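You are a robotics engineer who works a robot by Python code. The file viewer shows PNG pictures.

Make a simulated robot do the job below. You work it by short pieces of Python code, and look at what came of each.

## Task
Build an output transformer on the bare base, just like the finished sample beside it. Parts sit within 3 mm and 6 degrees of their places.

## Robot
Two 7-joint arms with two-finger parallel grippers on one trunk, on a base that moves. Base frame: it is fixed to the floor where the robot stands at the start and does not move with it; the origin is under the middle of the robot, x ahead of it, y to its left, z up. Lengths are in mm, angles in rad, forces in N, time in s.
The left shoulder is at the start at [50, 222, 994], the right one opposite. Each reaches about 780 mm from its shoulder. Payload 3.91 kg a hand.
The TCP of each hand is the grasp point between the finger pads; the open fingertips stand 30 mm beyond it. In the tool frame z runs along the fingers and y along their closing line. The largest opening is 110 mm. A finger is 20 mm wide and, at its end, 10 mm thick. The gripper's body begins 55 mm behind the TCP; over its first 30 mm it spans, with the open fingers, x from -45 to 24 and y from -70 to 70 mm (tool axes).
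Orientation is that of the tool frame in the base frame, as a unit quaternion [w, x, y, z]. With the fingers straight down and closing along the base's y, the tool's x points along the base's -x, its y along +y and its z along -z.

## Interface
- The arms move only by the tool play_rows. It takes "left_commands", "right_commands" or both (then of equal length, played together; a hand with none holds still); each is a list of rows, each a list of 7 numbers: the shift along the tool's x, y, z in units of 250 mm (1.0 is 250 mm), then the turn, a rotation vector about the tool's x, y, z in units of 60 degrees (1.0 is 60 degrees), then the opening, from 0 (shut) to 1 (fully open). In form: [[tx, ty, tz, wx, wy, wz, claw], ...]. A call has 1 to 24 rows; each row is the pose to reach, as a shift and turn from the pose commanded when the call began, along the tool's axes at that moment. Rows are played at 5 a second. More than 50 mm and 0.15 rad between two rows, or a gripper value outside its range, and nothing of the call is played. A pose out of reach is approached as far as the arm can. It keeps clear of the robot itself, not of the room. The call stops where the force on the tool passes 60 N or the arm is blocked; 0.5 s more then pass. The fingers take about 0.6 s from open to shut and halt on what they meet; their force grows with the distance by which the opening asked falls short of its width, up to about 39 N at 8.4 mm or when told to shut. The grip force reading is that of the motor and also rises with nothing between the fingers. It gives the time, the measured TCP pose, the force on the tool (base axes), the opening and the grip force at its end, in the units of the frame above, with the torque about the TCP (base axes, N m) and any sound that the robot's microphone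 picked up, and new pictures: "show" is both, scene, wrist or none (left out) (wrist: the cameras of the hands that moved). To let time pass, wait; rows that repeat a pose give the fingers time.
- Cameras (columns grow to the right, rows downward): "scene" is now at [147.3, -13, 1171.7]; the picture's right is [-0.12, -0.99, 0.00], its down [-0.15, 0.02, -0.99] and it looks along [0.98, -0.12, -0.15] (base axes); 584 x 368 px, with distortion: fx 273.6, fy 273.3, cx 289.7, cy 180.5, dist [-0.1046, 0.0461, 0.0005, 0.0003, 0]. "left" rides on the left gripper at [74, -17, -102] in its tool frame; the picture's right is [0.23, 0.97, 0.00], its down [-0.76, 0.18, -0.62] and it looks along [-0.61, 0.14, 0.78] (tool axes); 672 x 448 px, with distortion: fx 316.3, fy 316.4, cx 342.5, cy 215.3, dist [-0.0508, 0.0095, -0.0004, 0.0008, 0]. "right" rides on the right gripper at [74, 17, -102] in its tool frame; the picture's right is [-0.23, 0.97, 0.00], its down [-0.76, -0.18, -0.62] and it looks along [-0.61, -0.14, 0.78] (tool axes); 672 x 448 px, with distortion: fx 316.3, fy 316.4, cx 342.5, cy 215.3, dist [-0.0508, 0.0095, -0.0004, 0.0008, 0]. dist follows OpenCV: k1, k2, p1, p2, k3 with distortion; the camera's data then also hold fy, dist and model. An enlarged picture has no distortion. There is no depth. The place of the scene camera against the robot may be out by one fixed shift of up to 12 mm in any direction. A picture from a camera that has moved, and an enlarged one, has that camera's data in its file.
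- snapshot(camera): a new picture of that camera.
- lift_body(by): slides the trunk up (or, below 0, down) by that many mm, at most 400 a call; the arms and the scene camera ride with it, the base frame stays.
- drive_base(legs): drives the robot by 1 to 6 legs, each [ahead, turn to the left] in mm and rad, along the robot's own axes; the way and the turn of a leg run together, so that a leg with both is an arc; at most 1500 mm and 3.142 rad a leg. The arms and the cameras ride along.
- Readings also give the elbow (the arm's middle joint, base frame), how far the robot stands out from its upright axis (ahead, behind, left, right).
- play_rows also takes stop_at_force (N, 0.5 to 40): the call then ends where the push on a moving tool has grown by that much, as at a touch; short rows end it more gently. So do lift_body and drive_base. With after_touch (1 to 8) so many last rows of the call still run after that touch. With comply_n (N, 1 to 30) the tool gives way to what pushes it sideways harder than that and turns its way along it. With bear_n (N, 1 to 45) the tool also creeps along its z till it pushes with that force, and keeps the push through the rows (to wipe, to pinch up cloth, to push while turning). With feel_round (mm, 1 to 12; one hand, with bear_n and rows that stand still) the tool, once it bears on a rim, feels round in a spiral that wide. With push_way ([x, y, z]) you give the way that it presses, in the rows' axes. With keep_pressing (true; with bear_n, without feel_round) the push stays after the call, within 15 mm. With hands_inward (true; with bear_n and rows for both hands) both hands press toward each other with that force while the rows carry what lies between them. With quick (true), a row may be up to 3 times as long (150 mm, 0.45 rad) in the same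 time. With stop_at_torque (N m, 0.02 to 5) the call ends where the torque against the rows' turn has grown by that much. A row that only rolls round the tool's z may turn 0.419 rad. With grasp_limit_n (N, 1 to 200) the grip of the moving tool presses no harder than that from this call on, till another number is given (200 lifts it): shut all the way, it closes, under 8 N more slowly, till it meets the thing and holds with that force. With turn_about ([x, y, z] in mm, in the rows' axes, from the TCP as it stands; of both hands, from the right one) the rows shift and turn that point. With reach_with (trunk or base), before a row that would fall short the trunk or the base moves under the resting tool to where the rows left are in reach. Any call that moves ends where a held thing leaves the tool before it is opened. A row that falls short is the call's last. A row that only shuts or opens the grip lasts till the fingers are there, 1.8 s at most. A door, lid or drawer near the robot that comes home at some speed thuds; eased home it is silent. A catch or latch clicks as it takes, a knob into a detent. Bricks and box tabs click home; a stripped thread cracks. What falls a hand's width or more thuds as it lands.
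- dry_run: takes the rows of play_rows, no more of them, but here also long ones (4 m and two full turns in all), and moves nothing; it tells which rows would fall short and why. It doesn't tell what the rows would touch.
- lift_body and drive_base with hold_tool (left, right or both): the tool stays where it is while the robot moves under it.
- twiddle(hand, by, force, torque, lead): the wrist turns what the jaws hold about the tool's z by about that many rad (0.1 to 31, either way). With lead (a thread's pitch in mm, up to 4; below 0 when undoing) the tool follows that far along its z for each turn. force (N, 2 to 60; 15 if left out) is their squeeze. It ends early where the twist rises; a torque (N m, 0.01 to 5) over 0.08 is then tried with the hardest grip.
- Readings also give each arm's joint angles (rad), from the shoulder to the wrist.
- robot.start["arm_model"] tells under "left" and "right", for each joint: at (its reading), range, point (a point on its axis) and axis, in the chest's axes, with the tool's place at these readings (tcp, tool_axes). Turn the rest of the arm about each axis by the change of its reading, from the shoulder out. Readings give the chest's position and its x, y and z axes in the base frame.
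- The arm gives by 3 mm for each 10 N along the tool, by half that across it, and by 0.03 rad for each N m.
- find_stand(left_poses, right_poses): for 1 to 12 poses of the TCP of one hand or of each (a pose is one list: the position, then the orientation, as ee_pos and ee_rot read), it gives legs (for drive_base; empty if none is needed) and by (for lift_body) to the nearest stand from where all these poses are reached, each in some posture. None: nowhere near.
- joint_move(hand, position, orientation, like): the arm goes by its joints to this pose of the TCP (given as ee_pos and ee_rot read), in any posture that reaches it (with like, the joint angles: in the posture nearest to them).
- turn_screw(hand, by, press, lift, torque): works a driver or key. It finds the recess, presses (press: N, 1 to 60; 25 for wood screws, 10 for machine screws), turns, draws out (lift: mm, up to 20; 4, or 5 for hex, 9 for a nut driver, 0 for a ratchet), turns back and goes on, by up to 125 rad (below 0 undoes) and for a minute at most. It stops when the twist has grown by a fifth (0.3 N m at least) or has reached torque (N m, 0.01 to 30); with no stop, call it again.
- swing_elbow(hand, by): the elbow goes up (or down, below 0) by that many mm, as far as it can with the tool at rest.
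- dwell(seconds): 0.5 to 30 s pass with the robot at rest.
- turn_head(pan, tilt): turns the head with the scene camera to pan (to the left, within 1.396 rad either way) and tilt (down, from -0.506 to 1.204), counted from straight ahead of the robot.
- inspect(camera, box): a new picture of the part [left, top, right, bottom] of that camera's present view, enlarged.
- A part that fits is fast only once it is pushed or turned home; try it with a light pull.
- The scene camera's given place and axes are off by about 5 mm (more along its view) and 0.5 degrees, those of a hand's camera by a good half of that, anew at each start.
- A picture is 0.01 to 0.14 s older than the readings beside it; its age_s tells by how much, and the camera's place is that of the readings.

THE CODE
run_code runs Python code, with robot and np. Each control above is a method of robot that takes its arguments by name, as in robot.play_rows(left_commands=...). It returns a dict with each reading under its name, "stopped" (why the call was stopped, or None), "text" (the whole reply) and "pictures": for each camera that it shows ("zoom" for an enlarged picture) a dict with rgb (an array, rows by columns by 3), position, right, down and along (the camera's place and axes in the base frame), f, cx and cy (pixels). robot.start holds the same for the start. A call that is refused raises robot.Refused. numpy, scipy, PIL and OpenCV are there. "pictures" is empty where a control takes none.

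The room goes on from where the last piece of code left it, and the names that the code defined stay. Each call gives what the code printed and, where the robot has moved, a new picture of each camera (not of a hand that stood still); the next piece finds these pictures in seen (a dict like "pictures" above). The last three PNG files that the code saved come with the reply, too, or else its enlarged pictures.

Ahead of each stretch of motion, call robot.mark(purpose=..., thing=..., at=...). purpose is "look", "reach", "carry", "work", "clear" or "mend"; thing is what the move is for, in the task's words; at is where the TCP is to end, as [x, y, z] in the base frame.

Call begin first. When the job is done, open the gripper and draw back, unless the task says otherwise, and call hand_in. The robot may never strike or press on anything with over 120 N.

Request:
begin()

```text
The code runs in /workdir/runs/start0.
clock: 0.0
left_ee_pos: [450.8, 118.1, 1100.3]
left_ee_rot: [0.0, 0.0, 1.0, 0.0]
left_wrist_force: [-0.1, 0.5, 1.1]
left_ft_torque: [0.01, 0.0, -0.03]
left_finger_gap: 110.1
left_grip_force: 0.2
left_joint angles: [2.185, 0.377, -1.534, 1.187, 2.037, -2.011, 0.927]
left_elbow: [281.8, 312.8, 1158.2]
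right_ee_pos: [315.1, -132.0, 1150.8]
right_ee_rot: [0.0, 0.001, 1.0, 0.001]
right_wrist_force: [0.6, 0.7, -0.4]
right_ft_torque: [-0.04, 0.01, 0.02]
right_finger_gap: 110.1
right_grip_force: 0.0
right_joint angles: [2.498, 0.56, -1.583, 1.559, -0.735, 2.011, -1.95]
right_elbow: [207.7, -364.6, 1199.4]
trunk travel left (down, up): [-236.0, 246.0]
robot x, y, heading: [0.3, 3.8, -0.001]
stands out: [498.0, 293.0, 377.0, 425.0]
chest position: [-1.0, 1.0, 995.2]
chest axes: [[1.0, 0.0, 0.0], [0.0, 1.0, 0.0], [0.0, 0.0, 1.0]]
head pan, tilt: [-0.12, 0.15]
at 0 s; pictures: scene, right, left
```

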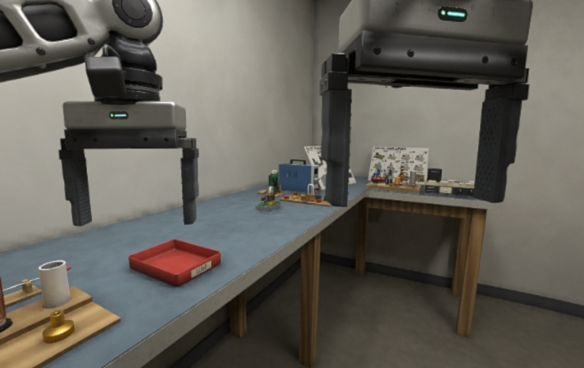

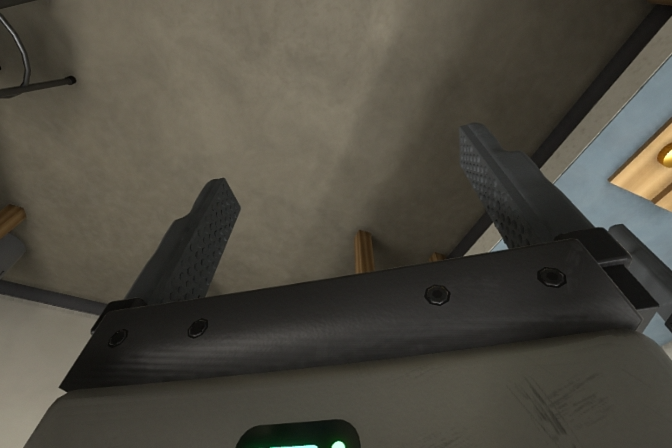

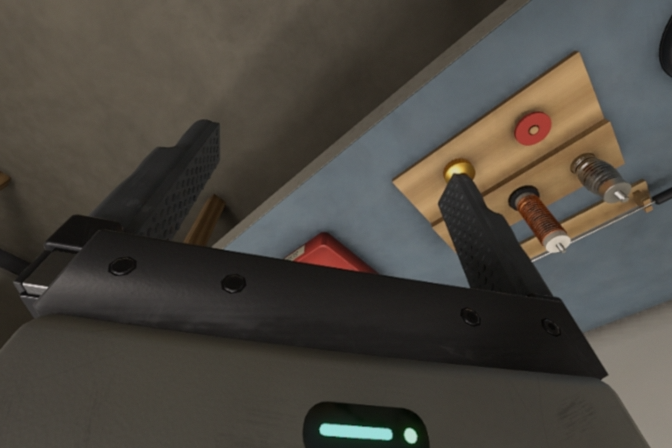

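```python
print({k:(v if k not in('pictures','text') else None) for k,v in robot.start.items()})
robot.mark(purpose="look", thing="the bench with base, sample and parts", at=[450.8,118.1,1100.3])
r=robot.turn_head(pan=0.85, tilt=0.5)
print(r['text'])
p=r['pictures']['scene']; print({k:v for k,v in p.items() if k!='rgb'})
```

```text
{'stopped': None, 'text': None, 'clock': 0.0, 'left_ee_pos': [450.8, 118.1, 1100.3], 'left_ee_rot': [0.0, 0.0, 1.0, 0.0], 'left_wrist_force': [-0.1, 0.5, 1.1], 'left_ft_torque': [0.01, 0.0, -0.03], 'left_finger_gap': 110.1, 'left_grip_force': 0.2, 'left_joint angles': [2.185, 0.377, -1.534, 1.187, 2.037, -2.011, 0.927], 'left_elbow': [281.8, 312.8, 1158.2], 'right_ee_pos': [315.1, -132.0, 1150.8], 'right_ee_rot': [0.0, 0.001, 1.0, 0.001], 'right_wrist_force': [0.6, 0.7, -0.4], 'right_ft_torque': [-0.04, 0.01, 0.02], 'right_finger_gap': 110.1, 'right_grip_force': 0.0, 'right_joint angles': [2.498, 0.56, -1.583, 1.559, -0.735, 2.011, -1.95], 'right_elbow': [207.7, -364.6, 1199.4], 'trunk travel left (down, up)': [-236.0, 246.0], 'robot x, y, heading': [0.3, 3.8, -0.001], 'stands out': [498.0, 293.0, 377.0, 425.0], 'chest position': [-1.0, 1.0, 995.2], 'chest axes': [[1.0, 0.0, 0.0], [0.0, 1.0, 0.0], [0.0, 0.0, 1.0]], 'head pan, tilt': [-0.12, 0.15], 'pictures': None, 'arm_model': {'left': {'at': [2.18515, 0.37751, -1.53397, 1.18735, 2.03628, -2.0101, 0.9266], 'range': [[-1.15192, 2.96706], [-0.40143, 2.56563], [-2.56563, 2.56563], [0.03491, 2.51327], [-2.86234, 2.86234], [-2.00713, 2.00713], [-3.00197, 3.00197]], 'point': [[50.0, 157.8, 0.0], [50.0, 222.2, 0.0], [117.8, 255.1, 47.8], [281.7, 313.4, 164.3], [343.8, 260.5, 211.6], [450.2, 118.7, 294.9], [450.2, 118.7, 239.9]], 'axis': [[0.0, -1.0, 0.0], [-0.5764, 0.0, 0.8171], [-0.7596, -0.3686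, -0.5359], [0.5871, -0.0342, -0.8088], [-0.5437, 0.7236, -0.4252], [-0.7995, -0.6007, 0.0], [0.0001, 0.0, 1.0]], 'slides': [False, False, False, False, False, False, False], 'tcp': [450.2, 118.7, 104.9], 'tool_axes': [[-1.0, -0.0001, 0.0001], [-0.0001, 1.0, 0.0], [-0.0001, 0.0, -1.0]]}, 'right': {'at': [2.49669, 0.5606, -1.58336, 1.55788, -0.73443, 2.00992, -1.95006], 'range': [[-1.15192, 2.96706], [-0.40143, 2.56563], [-2.56563, 2.56563], [0.03491, 2.51327], [-2.86234, 2.86234], [-2.00713, 2.00713], [-3.00197, 3.00197]], 'point': [[50.0, -157.8, 0.0], [50.0, -222.2, 0.0], [95.5, -269.7, 60.4], [208.1, -363.5, 209.8], [249.2, -297.0, 262.5], [315.0, -132.5, 345.9], [315.0, -132.4, 290.9]], 'axis': [[0.0, -1.0, 0.0], [0.7992, 0.0, -0.6011], [0.5091, -0.5317, 0.6768], [-0.7951, 0.0106, 0.6064], [0.3362, 0.8399, 0.4261], [-0.9284, 0.3715, 0.0001], [0.0003, 0.0009, -1.0]], 'slides': [False, False, False, False, False, False, False], 'tcp': [315.1, -132.3, 155.9], 'tool_axes': [[-1.0, 0.0014, -0.0003], [0.0014, 1.0, 0.0009], [0.0003, 0.0009, -1.0]]}}}
clock: 1.6
left_ee_pos: [450.8, 118.1, 1100.3]
left_ee_rot: [0.0, 0.0, 1.0, 0.0]
left_wrist_force: [0.4, -0.5, -0.1]
left_ft_torque: [0.0, -0.02, -0.03]
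left_finger_gap: 110.1
left_grip_force: 0.1
left_joint angles: [2.185, 0.377, -1.534, 1.187, 2.037, -2.011, 0.927]
left_elbow: [281.8, 312.8, 1158.2]
right_ee_pos: [315.1, -132.0, 1150.8]
right_ee_rot: [0.0, 0.001, 1.0, 0.001]
right_wrist_force: [0.4, 0.9, -0.6]
right_ft_torque: [-0.03, -0.01, -0.01]
right_finger_gap: 110.1
right_grip_force: 0.0
right_joint angles: [2.498, 0.56, -1.583, 1.559, -0.735, 2.011, -1.95]
right_elbow: [207.7, -364.6, 1199.4]
trunk travel left (down, up): [-236.0, 246.0]
robot x, y, heading: [0.3, 3.8, -0.001]
stands out: [498.0, 293.0, 377.0, 425.0]
chest position: [-1.0, 1.0, 995.2]
chest axes: [[1.0, 0.0, 0.0], [0.0, 1.0, 0.0], [0.0, 0.0, 1.0]]
head pan, tilt: [0.85, 0.499]
{'position': array([ 109.1,   78.6, 1134.2]), 'right': array([ 0.7508, -0.6606,  0.    ]), 'down': array([-0.3159, -0.359 , -0.8783]), 'along': array([ 0.5801,  0.6594, -0.4782]), 'f': 273.6, 'cx': 289.7, 'cy': 180.5, 'fy': 273.3, 'dist': array([-0.1046,  0.0461,  0.0005,  0.0003,  0.    ]), 'model': 'radial', 'age_s': 0.032}
at 2 s; pictures: scene
```

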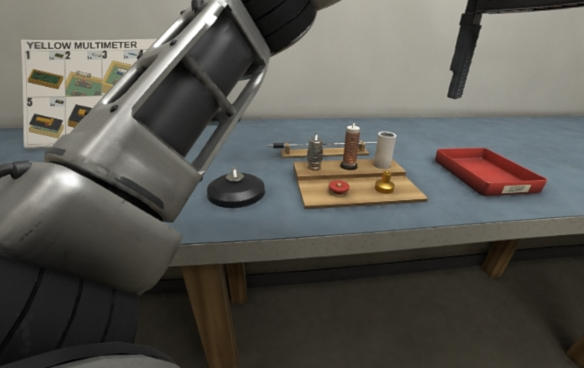

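```python
from PIL import Image
import cv2
def save(p,name,scale=1):
    im=Image.fromarray(p['rgb'])
    if scale!=1: im=im.resize((int(im.width*scale),int(im.height*scale)),Image.LANCZOS)
    im.save(name)
def meta(p): return {k:v for k,v in p.items() if k!='rgb'}
z1=robot.inspect(camera='scene',box=[260,105,440,218])['pictures']['zoom']; save(z1,'a.png'); print(z1['rgb'].shape, meta(z1))
z2=robot.inspect(camera='scene',box=[130,130,290,230])['pictures']['zoom']; save(z2,'b.png')
z3=robot.inspect(camera='left',box=[420,80,672,280])['pictures']['zoom']; save(z3,'c.png'); print(z3['rgb'].shape, meta(z3))
```

```text
(372, 584, 3) {'position': array([ 109.1,   78.6, 1134.2]), 'right': array([ 0.7508, -0.6606,  0.    ]), 'down': array([-0.3159, -0.359 , -0.8783]), 'along': array([ 0.5801,  0.6594, -0.4782]), 'f': 860.7, 'cx': 94.2, 'cy': 248.5, 'age_s': 0.032}
(448, 672, 3) {'position': array([ 376.6,  102. , 1201.6]), 'right': array([-2.260e-01,  9.741e-01,  6.000e-04]), 'down': array([0.7612, 0.1762, 0.6241]), 'along': array([ 0.6078,  0.1415, -0.7814]), 'f': 673.8, 'cx': -116.1, 'cy': 302.9, 'age_s': 0.042}
at 2 s; pictures: a.png, b.png, c.png
```

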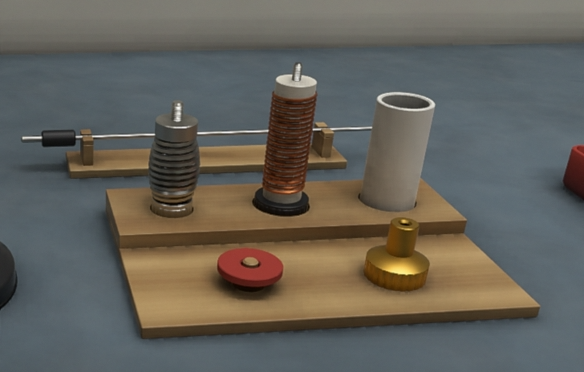

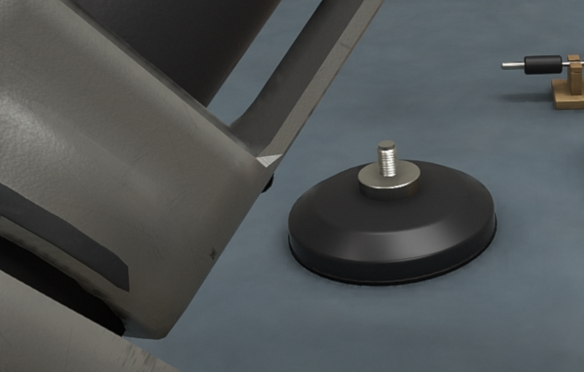

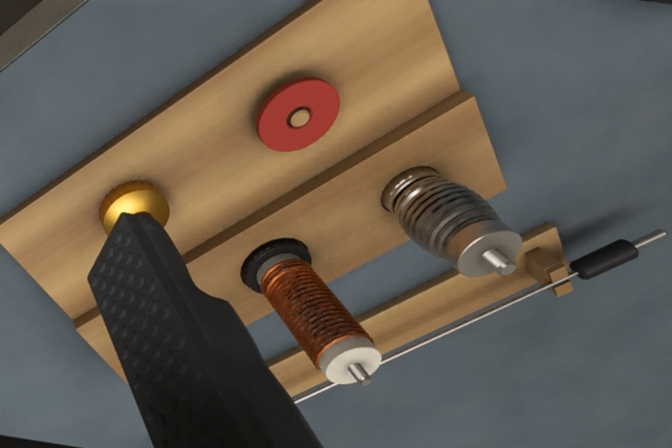

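```python
from scipy.spatial.transform import Rotation as Rot
def ray(p,u,v):
    f=p['f']; fy=p.get('fy',f)
    if 'dist' in p and p['dist'] is not None:
        K=np.array([[f,0,p['cx']],[0,fy,p['cy']],[0,0,1]])
        x,y=cv2.undistortPointsIter(np.array([[[u,v]]],float),K,np.array(p['dist'],float),None,None,(3,50,1e-9))[0,0]
    else:
        x,y=(u-p['cx'])/f,(v-p['cy'])/fy
    d=x*np.array(p['right'])+y*np.array(p['down'])+np.array(p['along'])
    return np.array(p['position'],float),d/np.linalg.norm(d)
def onz(p,u,v,z):
    o,d=ray(p,u,v); return o+d*(z-o[2])/d[2]
def tri(*obs):
    A=np.zeros((3,3));b=np.zeros(3);R=[]
    for p,u,v in obs:
        o,d=ray(p,u,v);M=np.eye(3)-np.outer(d,d);A+=M;b+=M@o;R.append((M,o))
    X=np.linalg.solve(A,b)
    return X,[round(float(np.linalg.norm(M@(X-o))),2) for M,o in R]
def proj(p,X):
    X=np.atleast_2d(np.array(X,float))-np.array(p['position'])
    x=X@np.array(p['right']);y=X@np.array(p['down']);z=X@np.array(p['along'])
    x=x/z;y=y/z
    if 'dist' in p and p['dist'] is not None:
        k1,k2,p1,p2,k3=p['dist'];r2=x*x+y*y;s=1+k1*r2+k2*r2*r2+k3*r2**3
        x,y=x*s+2*p1*x*y+p2*(r2+2*x*x),y*s+p1*(r2+2*y*y)+2*p2*x*y
    return np.stack([p['cx']+p['f']*x,p['cy']+p.get('fy',p['f'])*y],1).squeeze()
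np.set_printoptions(precision=2,suppress=True)
print('washer peg',tri((z1,251,262),(z3,300,117)))
print('coil stud',tri((z1,298,63),(z3,365,381)))
print('spring stud',tri((z1,178,102),(z3,507,268)))
print('board corner',tri((z1,539,304),(z3,1,222)))
S0=r['pictures']['scene']
for z in (880,890,900):
    print(z,[onz(S0,u,v,z) for u,v in [(185,246),(400,228),(580,216)]], onz(z2,392,230,z))
```

```text
washer peg (array([460.62, 336.33, 889.26]), [5.67, 5.67])
coil stud (array([546.53, 380.92, 978.05]), [5.62, 5.62])
spring stud (array([485.32, 422.7 , 956.04]), [5.61, 5.61])
board corner (array([554.28, 213.57, 882.5 ]), [3.5, 3.5])
880 [array([186.  , 382.96, 880.  ]), array([443.09, 208.78, 880.  ]), array([695.8 ,  22.03, 880.  ])] [314.63 459.97 880.  ]
890 [array([182.97, 370.99, 890.  ]), array([429.96, 203.66, 890.  ]), array([672.72,  24.25, 890.  ])] [306.55 444.97 890.  ]
900 [array([179.95, 359.02, 900.  ]), array([416.82, 198.54, 900.  ]), array([649.64,  26.48, 900.  ])] [298.46 429.97 900.  ]
at 2 s; pictures: none, as the robot has not moved
```

```python
a=robot.inspect(camera='scene',box=[0,0,240,150])['pictures']['zoom']; save(a,'a.png')
b=robot.inspect(camera='scene',box=[0,100,240,250])['pictures']['zoom']; save(b,'b.png')
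c=robot.inspect(camera='left',box=[500,0,672,120])['pictures']['zoom']; save(c,'c.png')
```

```text
at 2 s; pictures: a.png, b.png, c.png
```

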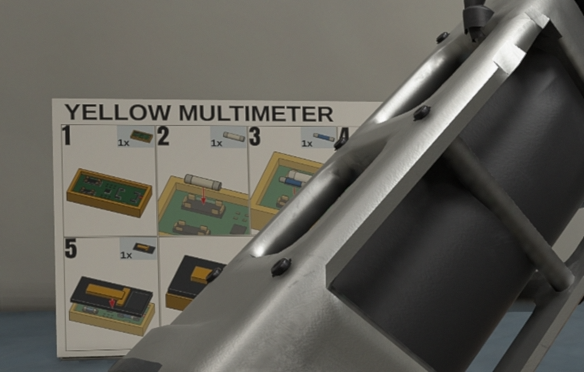

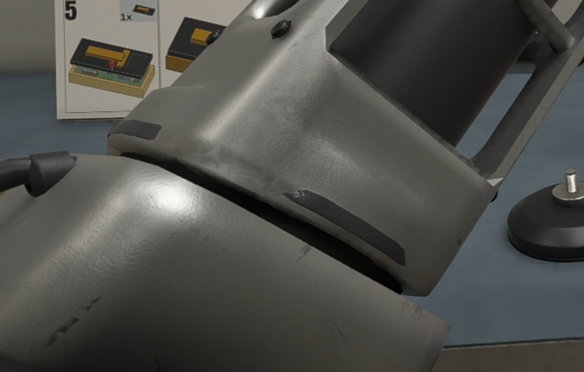

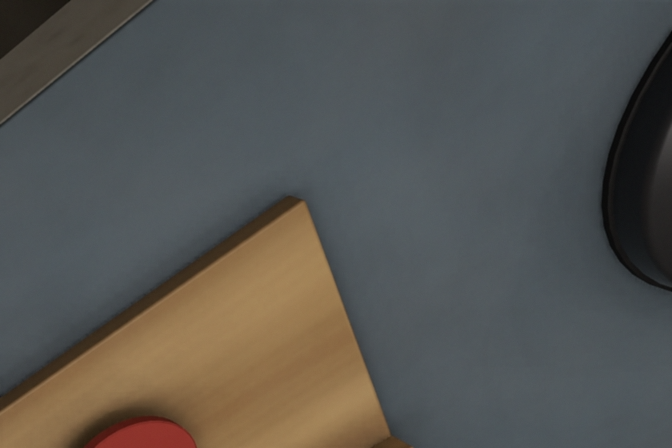

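```python
H=0.955
c_,s_=np.cos(H),np.sin(H)
robot.mark(purpose="reach", thing="the bench with the bare base and the parts", at=[315*c_+136*s_,315*s_-136*c_+4,1150.8])
r=robot.drive_base(legs=[[0,H]])
print(r['text'])
robot.mark(purpose="look", thing="the finished sample", at=r['right_ee_pos'])
r=robot.turn_head(pan=0.0, tilt=0.5)
S1=r['pictures']['scene']; print(meta(S1))
```

```text
clock: 4.8
left_ee_pos: [162.8, 436.2, 1098.8]
left_ee_rot: [0.0, -0.459, 0.888, 0.001]
left_wrist_force: [0.7, -0.2, -0.1]
left_ft_torque: [0.03, 0.01, -0.04]
left_finger_gap: 110.1
left_grip_force: 0.0
left_joint angles: [2.183, 0.377, -1.532, 1.187, 2.035, -2.011, 0.927]
left_elbow: [-93.4, 412.9, 1157.1]
right_ee_pos: [291.3, 180.7, 1150.5]
right_ee_rot: [0.0, -0.458, 0.889, 0.001]
right_wrist_force: [-1.1, 0.3, -0.4]
right_ft_torque: [-0.02, 0.03, -0.01]
right_finger_gap: 110.1
right_grip_force: 0.1
right_joint angles: [2.496, 0.56, -1.583, 1.557, -0.735, 2.011, -1.95]
right_elbow: [416.2, -42.2, 1203.6]
trunk travel left (down, up): [-236.0, 246.0]
robot x, y, heading: [-1.1, 1.5, 0.955]
stands out: [498.0, 293.0, 377.0, 425.0]
chest position: [-1.0, 1.0, 995.2]
chest axes: [[0.5796, 0.8149, 0.0], [-0.8149, 0.5796, 0.0], [0.0, 0.0, 1.0]]
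head pan, tilt: [0.85, 0.499]
{'position': array([  83.9,  117.9, 1134.2]), 'right': array([ 0.81, -0.58,  0.  ]), 'down': array([-0.28, -0.39, -0.88]), 'along': array([ 0.51,  0.72, -0.48]), 'f': 273.6, 'cx': 289.7, 'cy': 180.5, 'fy': 273.3, 'dist': array([-0.1 ,  0.05,  0.  ,  0.  ,  0.  ]), 'model': 'radial', 'age_s': 0.021}
at 6 s; pictures: scene, right, left
```

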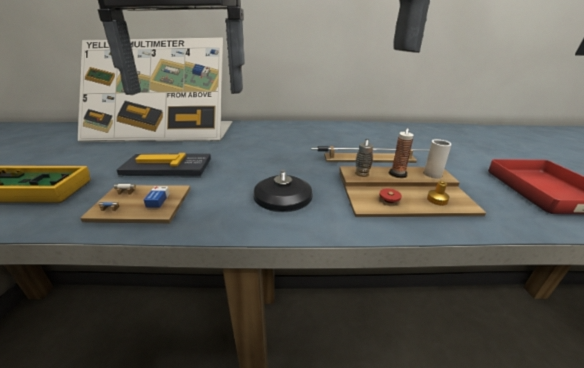

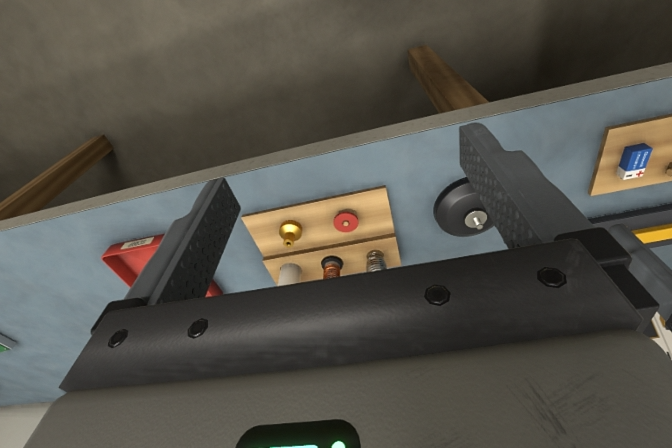

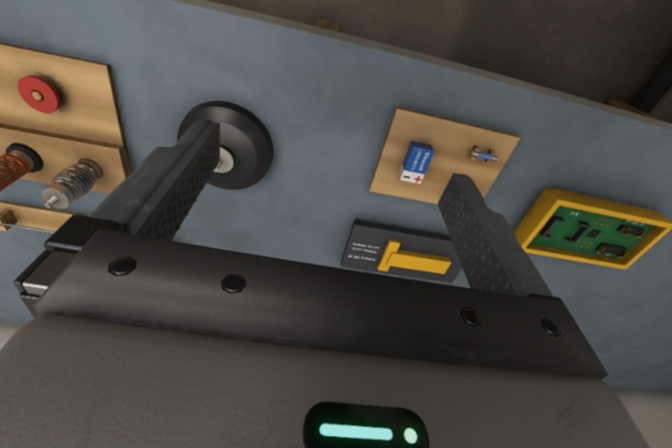

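```python
robot.mark(purpose="look", thing="the finished sample", at=r['right_ee_pos'])
r=robot.turn_head(pan=-1.05, tilt=0.2)
S2=r['pictures']['scene']; print(meta(S2))
st=robot.start['pictures']['scene']
Image.fromarray(st['rgb'][130:230,240:490]).resize((1250,500),Image.LANCZOS).save('a.png')
```

```text
{'position': array([ 131. ,   22. , 1166.3]), 'right': array([-0.1, -1. ,  0. ]), 'down': array([-0.2 ,  0.02, -0.98]), 'along': array([ 0.98, -0.1 , -0.2 ]), 'f': 273.6, 'cx': 289.7, 'cy': 180.5, 'fy': 273.3, 'dist': array([-0.1 ,  0.05,  0.  ,  0.  ,  0.  ]), 'model': 'radial', 'age_s': 0.047}
at 8 s; pictures: scene, a.png
```

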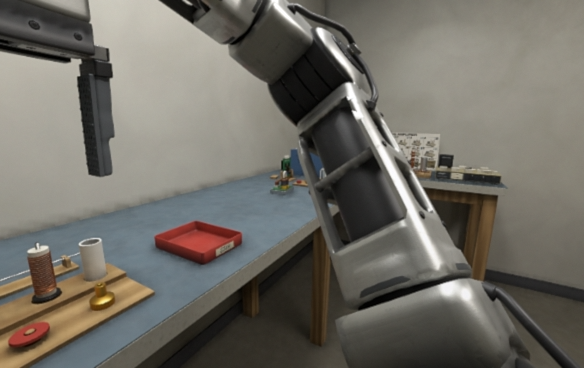

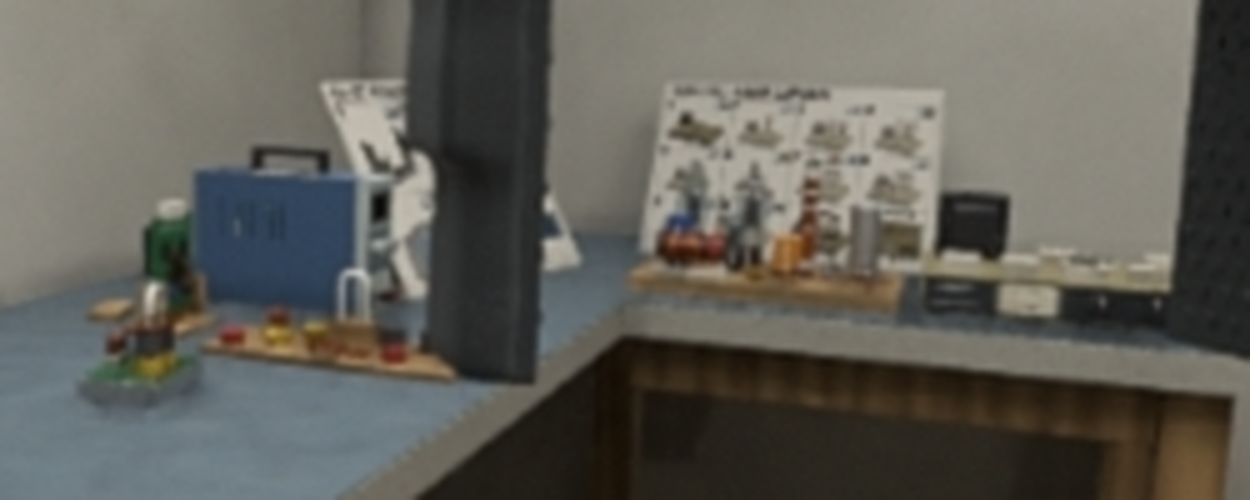

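```python
a=robot.inspect(camera='scene',box=[240,145,337,206])['pictures']['zoom']; save(a,'a.png',2)
b=robot.inspect(camera='scene',box=[395,125,510,197])['pictures']['zoom']; save(b,'b.png',2)
print(onz(S2,283,190,870), onz(st,268,208,870), onz(st,330,205,870), onz(st,283,200,870), onz(st,364,191,870),onz(st,490,202,870))
```

```text
[1369.69  -68.38  870.  ] [1333.38  -59.68  870.  ] [1354.45 -348.39  870.  ] [1487.47 -141.63  870.  ] [1669.26 -642.42  870.  ] [ 1298.64 -1166.23   870.  ]
at 8 s; pictures: a.png, b.png
```

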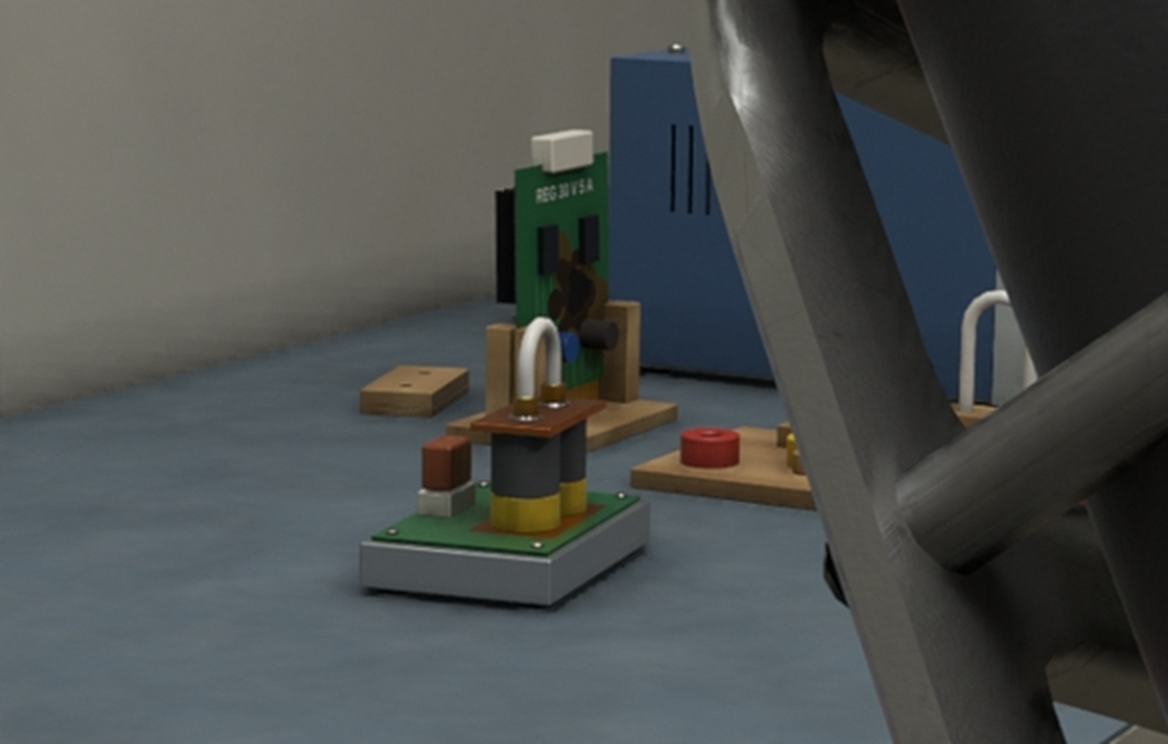

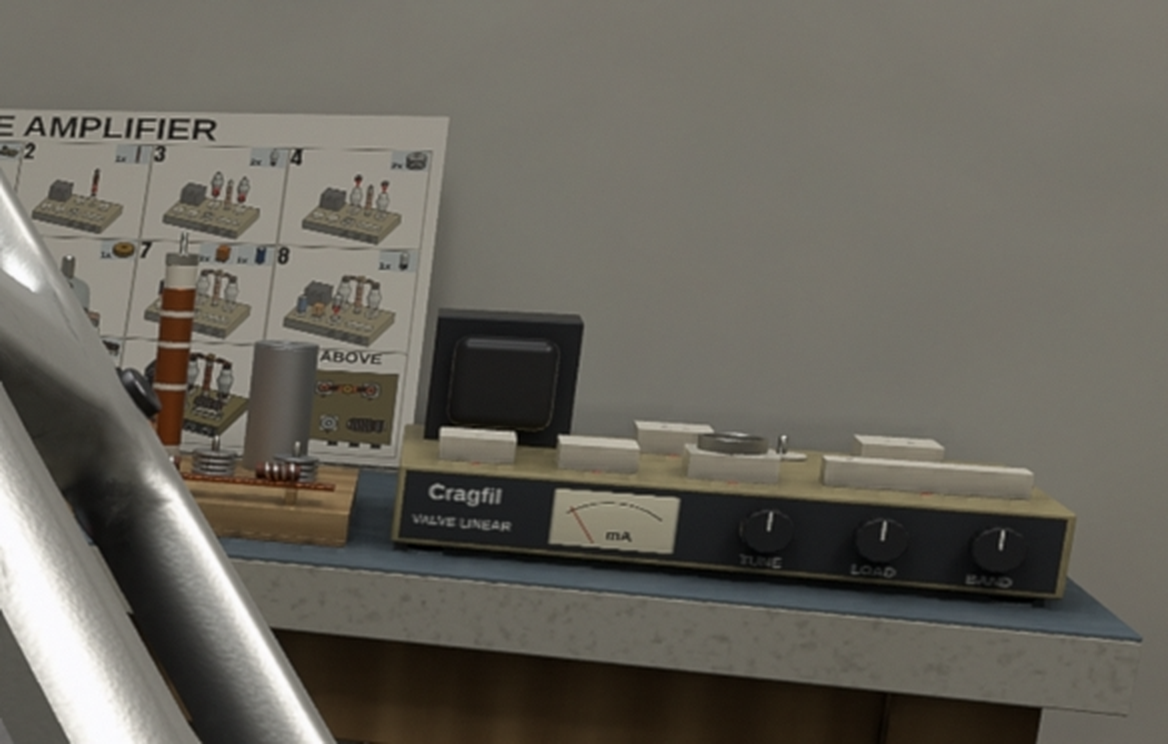

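```python
A_=np.array([c_,s_,0]);L_=np.array([-s_,c_,0]);U_=np.array([0,0,1.])
RB=np.stack([A_,L_,U_],1)   # bench frame -> base frame
def toB(X): return RB.T@np.array(X,float)
def toW(X): return RB@np.array(X,float)
print('stool', toB(onz(robot.start['pictures']['right'],72,80,0)))
robot.mark(purpose="reach", thing="the bare base and the finished sample", at=list(toW([-134,-965,1150])))
r=robot.drive_base(legs=[[0,-np.pi/2],[650,0]])
print(r['stopped'],r['robot x, y, heading'])
robot.mark(purpose="look", thing="the bare base and the finished sample", at=r['right_ee_pos'])
r=robot.turn_head(pan=0.6, tilt=0.4)
S3=r['pictures']['scene']; print(meta(S3))
```

```text
stool [-813.01 -960.06    0.  ]
None [534.9, -373.7, -0.608]
{'position': array([ 675.9, -396.9, 1144.8]), 'right': array([-0.01, -1.  ,  0.  ]), 'down': array([-0.39,  0.  , -0.92]), 'along': array([ 0.92, -0.01, -0.39]), 'f': 273.6, 'cx': 289.7, 'cy': 180.5, 'fy': 273.3, 'dist': array([-0.1 ,  0.05,  0.  ,  0.  ,  0.  ]), 'model': 'radial', 'age_s': 0.036}
at 17 s; pictures: scene, right, left
```

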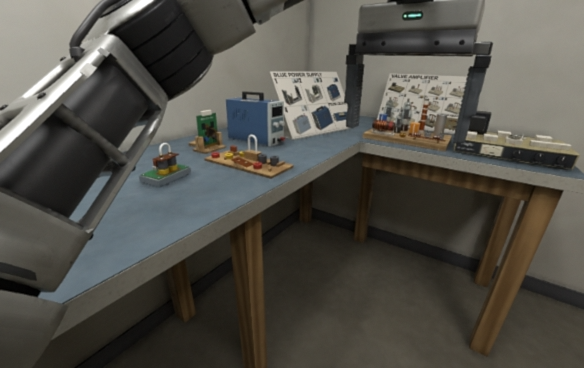

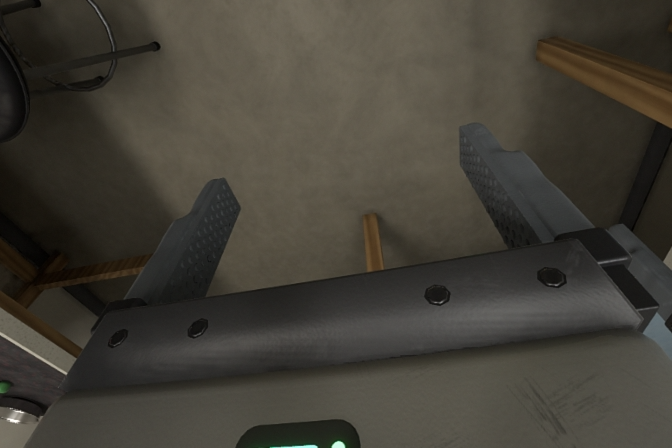

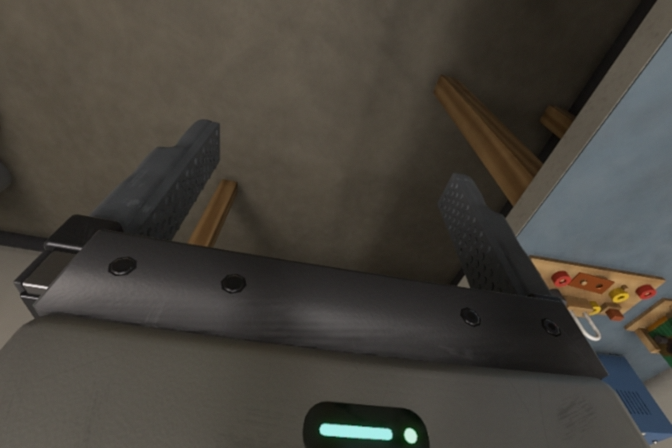

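```python
a=robot.inspect(camera='scene',box=[118,132,215,193])['pictures']['zoom']; save(a,'a.png',2)
b=robot.inspect(camera='scene',box=[200,122,297,183])['pictures']['zoom']; save(b,'b.png',2)
c=robot.inspect(camera='scene',box=[0,140,280,316])['pictures']['zoom']; save(c,'c.png',2)
Z3a,Z3b=a,b
for uv in [(158,186),(190,174),(140,182),(205,159),(271,177),(293,167),(361,143),(60,325),(250,202)]: print(uv,toB(onz(S3,*uv,870)))
```

```text
(158, 186) [  692.91 -1096.23   870.  ]
(190, 174) [  694.98 -1195.47   870.  ]
(140, 182) [  757.83 -1082.29   870.  ]
(205, 159) [  767.24 -1306.42   870.  ]
(271, 177) [  495.29 -1307.34   870.  ]
(293, 167) [  491.15 -1405.54   870.  ]
(361, 143) [  428.95 -1784.19   870.  ]
(60, 325) [ 410.91 -800.86  870.  ]
(250, 202) [  442.15 -1167.01   870.  ]
at 17 s; pictures: a.png, b.png, c.png
```

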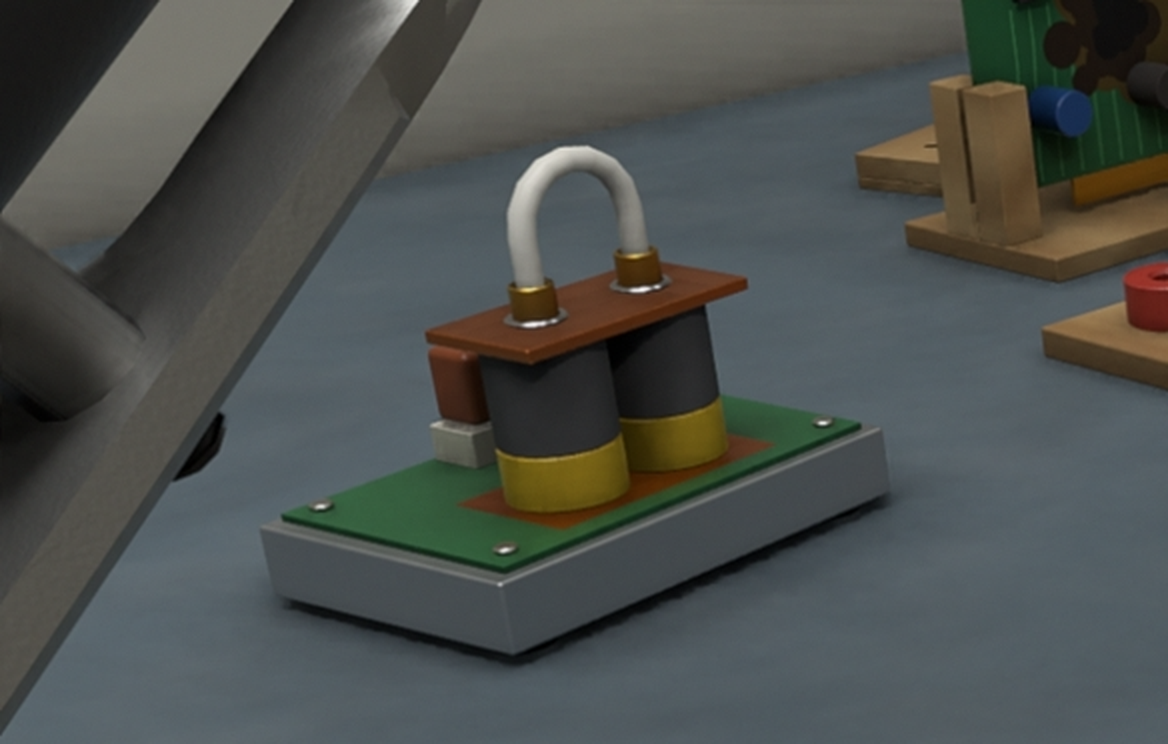

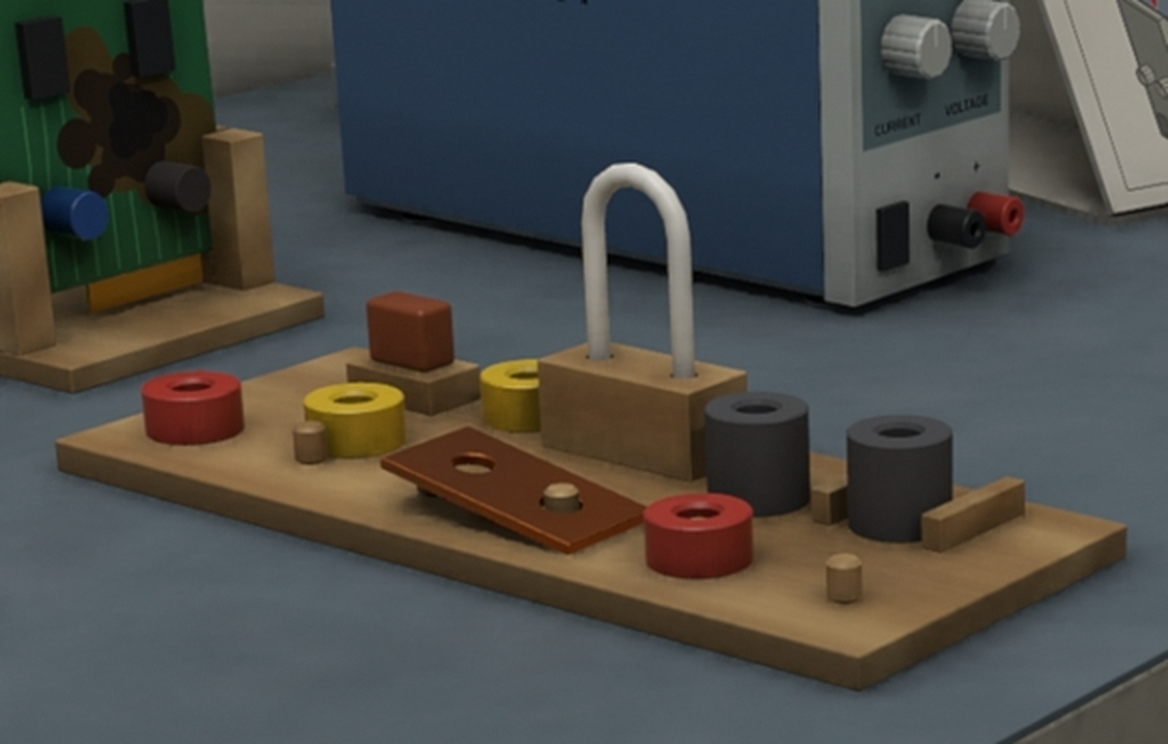

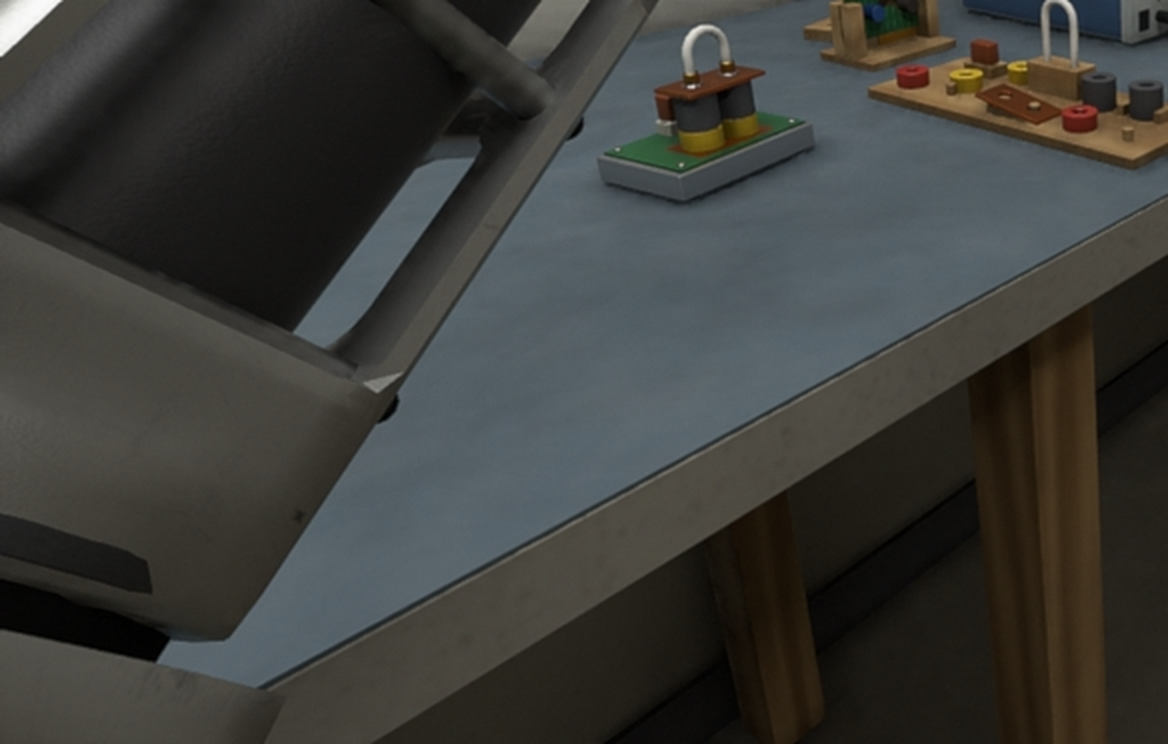

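```python
Image.fromarray(S2['rgb'][150:300,90:340]).resize((1250,750),Image.LANCZOS).save('a.png')
b=robot.inspect(camera='scene',box=[170,55,370,180])['pictures']['zoom']; save(b,'b.png',2)
c=robot.inspect(camera='scene',box=[350,55,584,200])['pictures']['zoom']; save(c,'c.png',2)
```

```text
at 17 s; pictures: a.png, b.png, c.png
```

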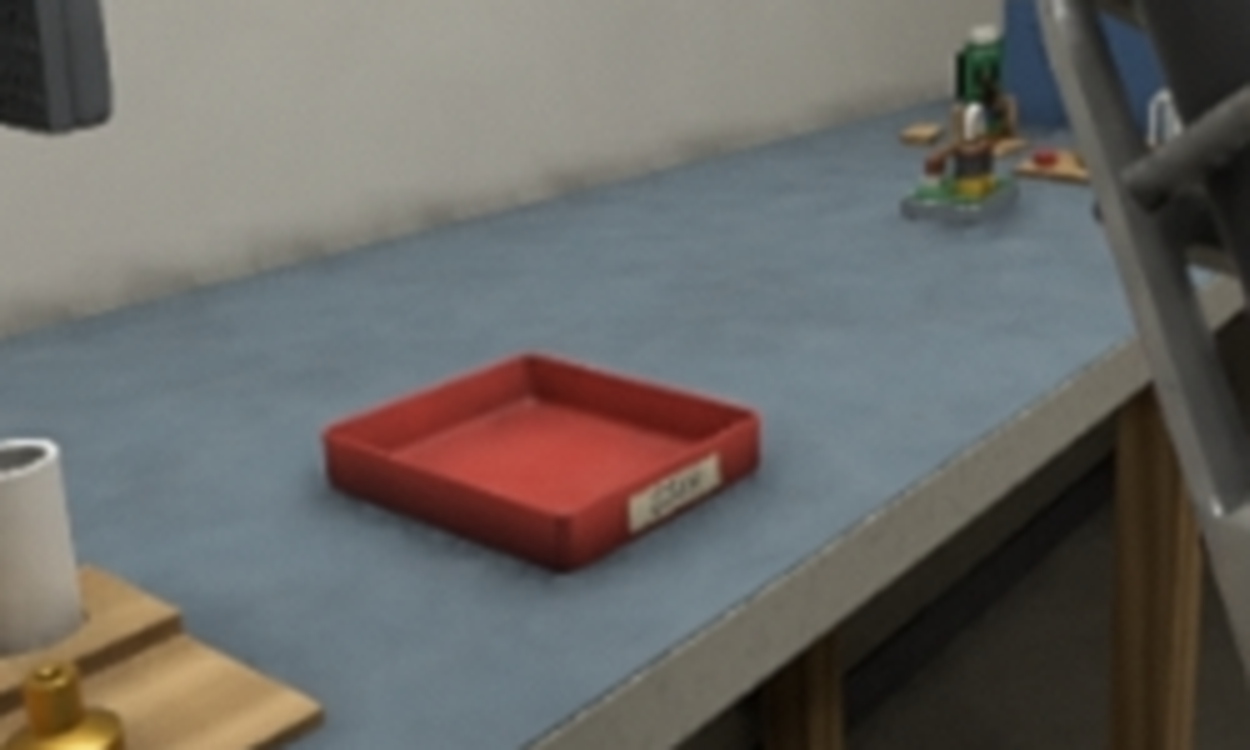

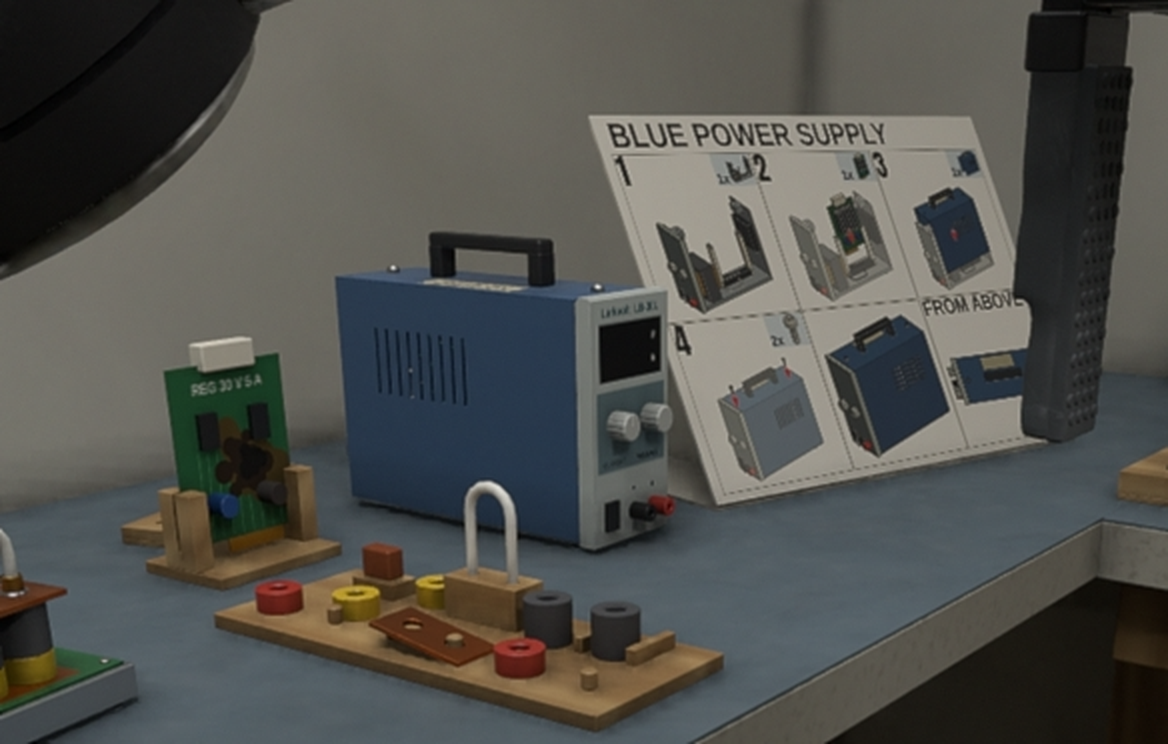

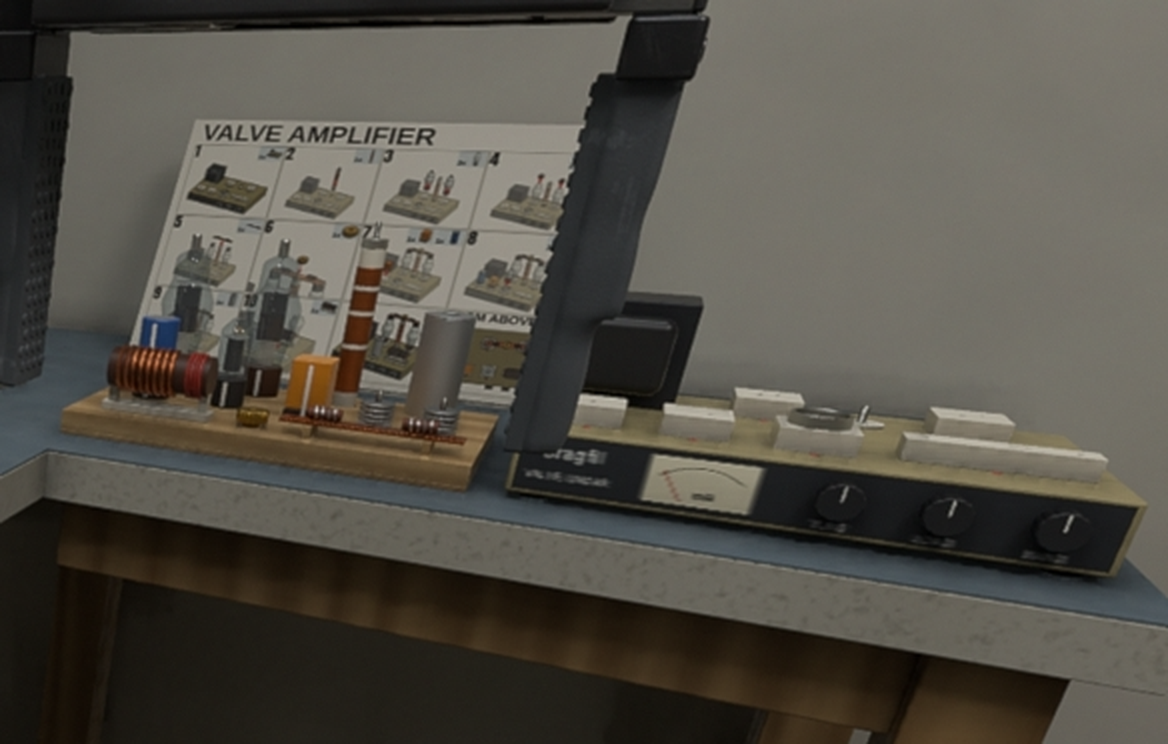

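```python
robot.mark(purpose="look", thing="the bare base", at=r['right_ee_pos'])
r=robot.turn_head(pan=-1.39, tilt=0.25)
S4=r['pictures']['scene']; save(S4,'a.png',2)
b=robot.inspect(camera='right',box=[0,300,210,440])['pictures']['zoom']; save(b,'b.png')
```

```text
at 20 s; pictures: scene, a.png, b.png
```

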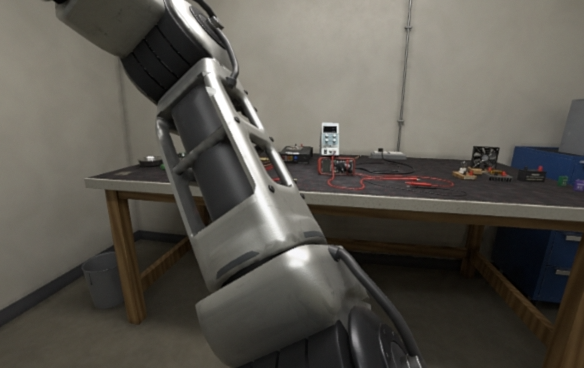

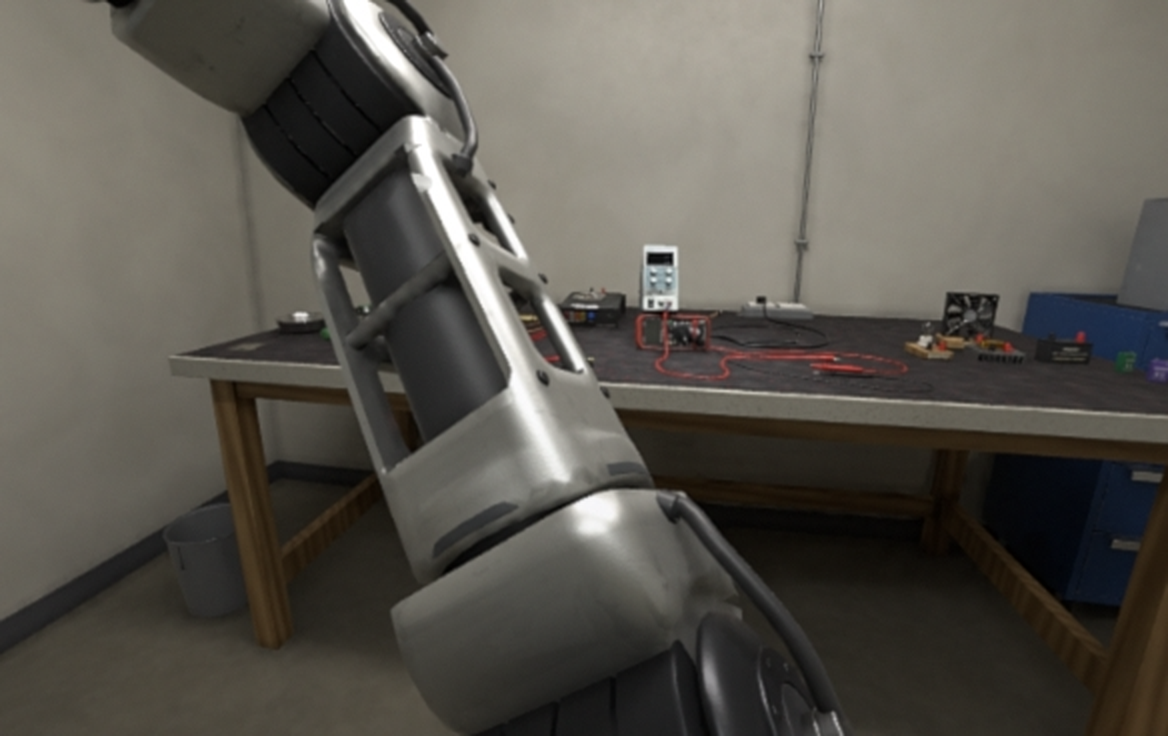

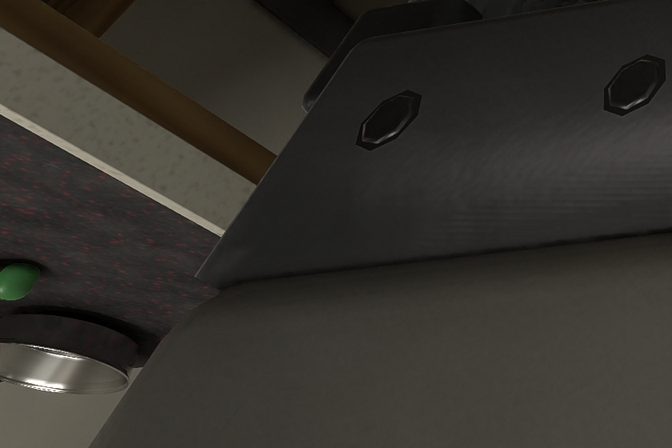

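```python
a=robot.inspect(camera='scene',box=[440,120,584,210])['pictures']['zoom']; save(a,'a.png',2)
b=robot.inspect(camera='scene',box=[250,110,410,210])['pictures']['zoom']; save(b,'b.png',2)
c=robot.inspect(camera='scene',box=[90,125,220,207])['pictures']['zoom']; save(c,'c.png',2)
```

```text
at 20 s; pictures: a.png, b.png, c.png
```

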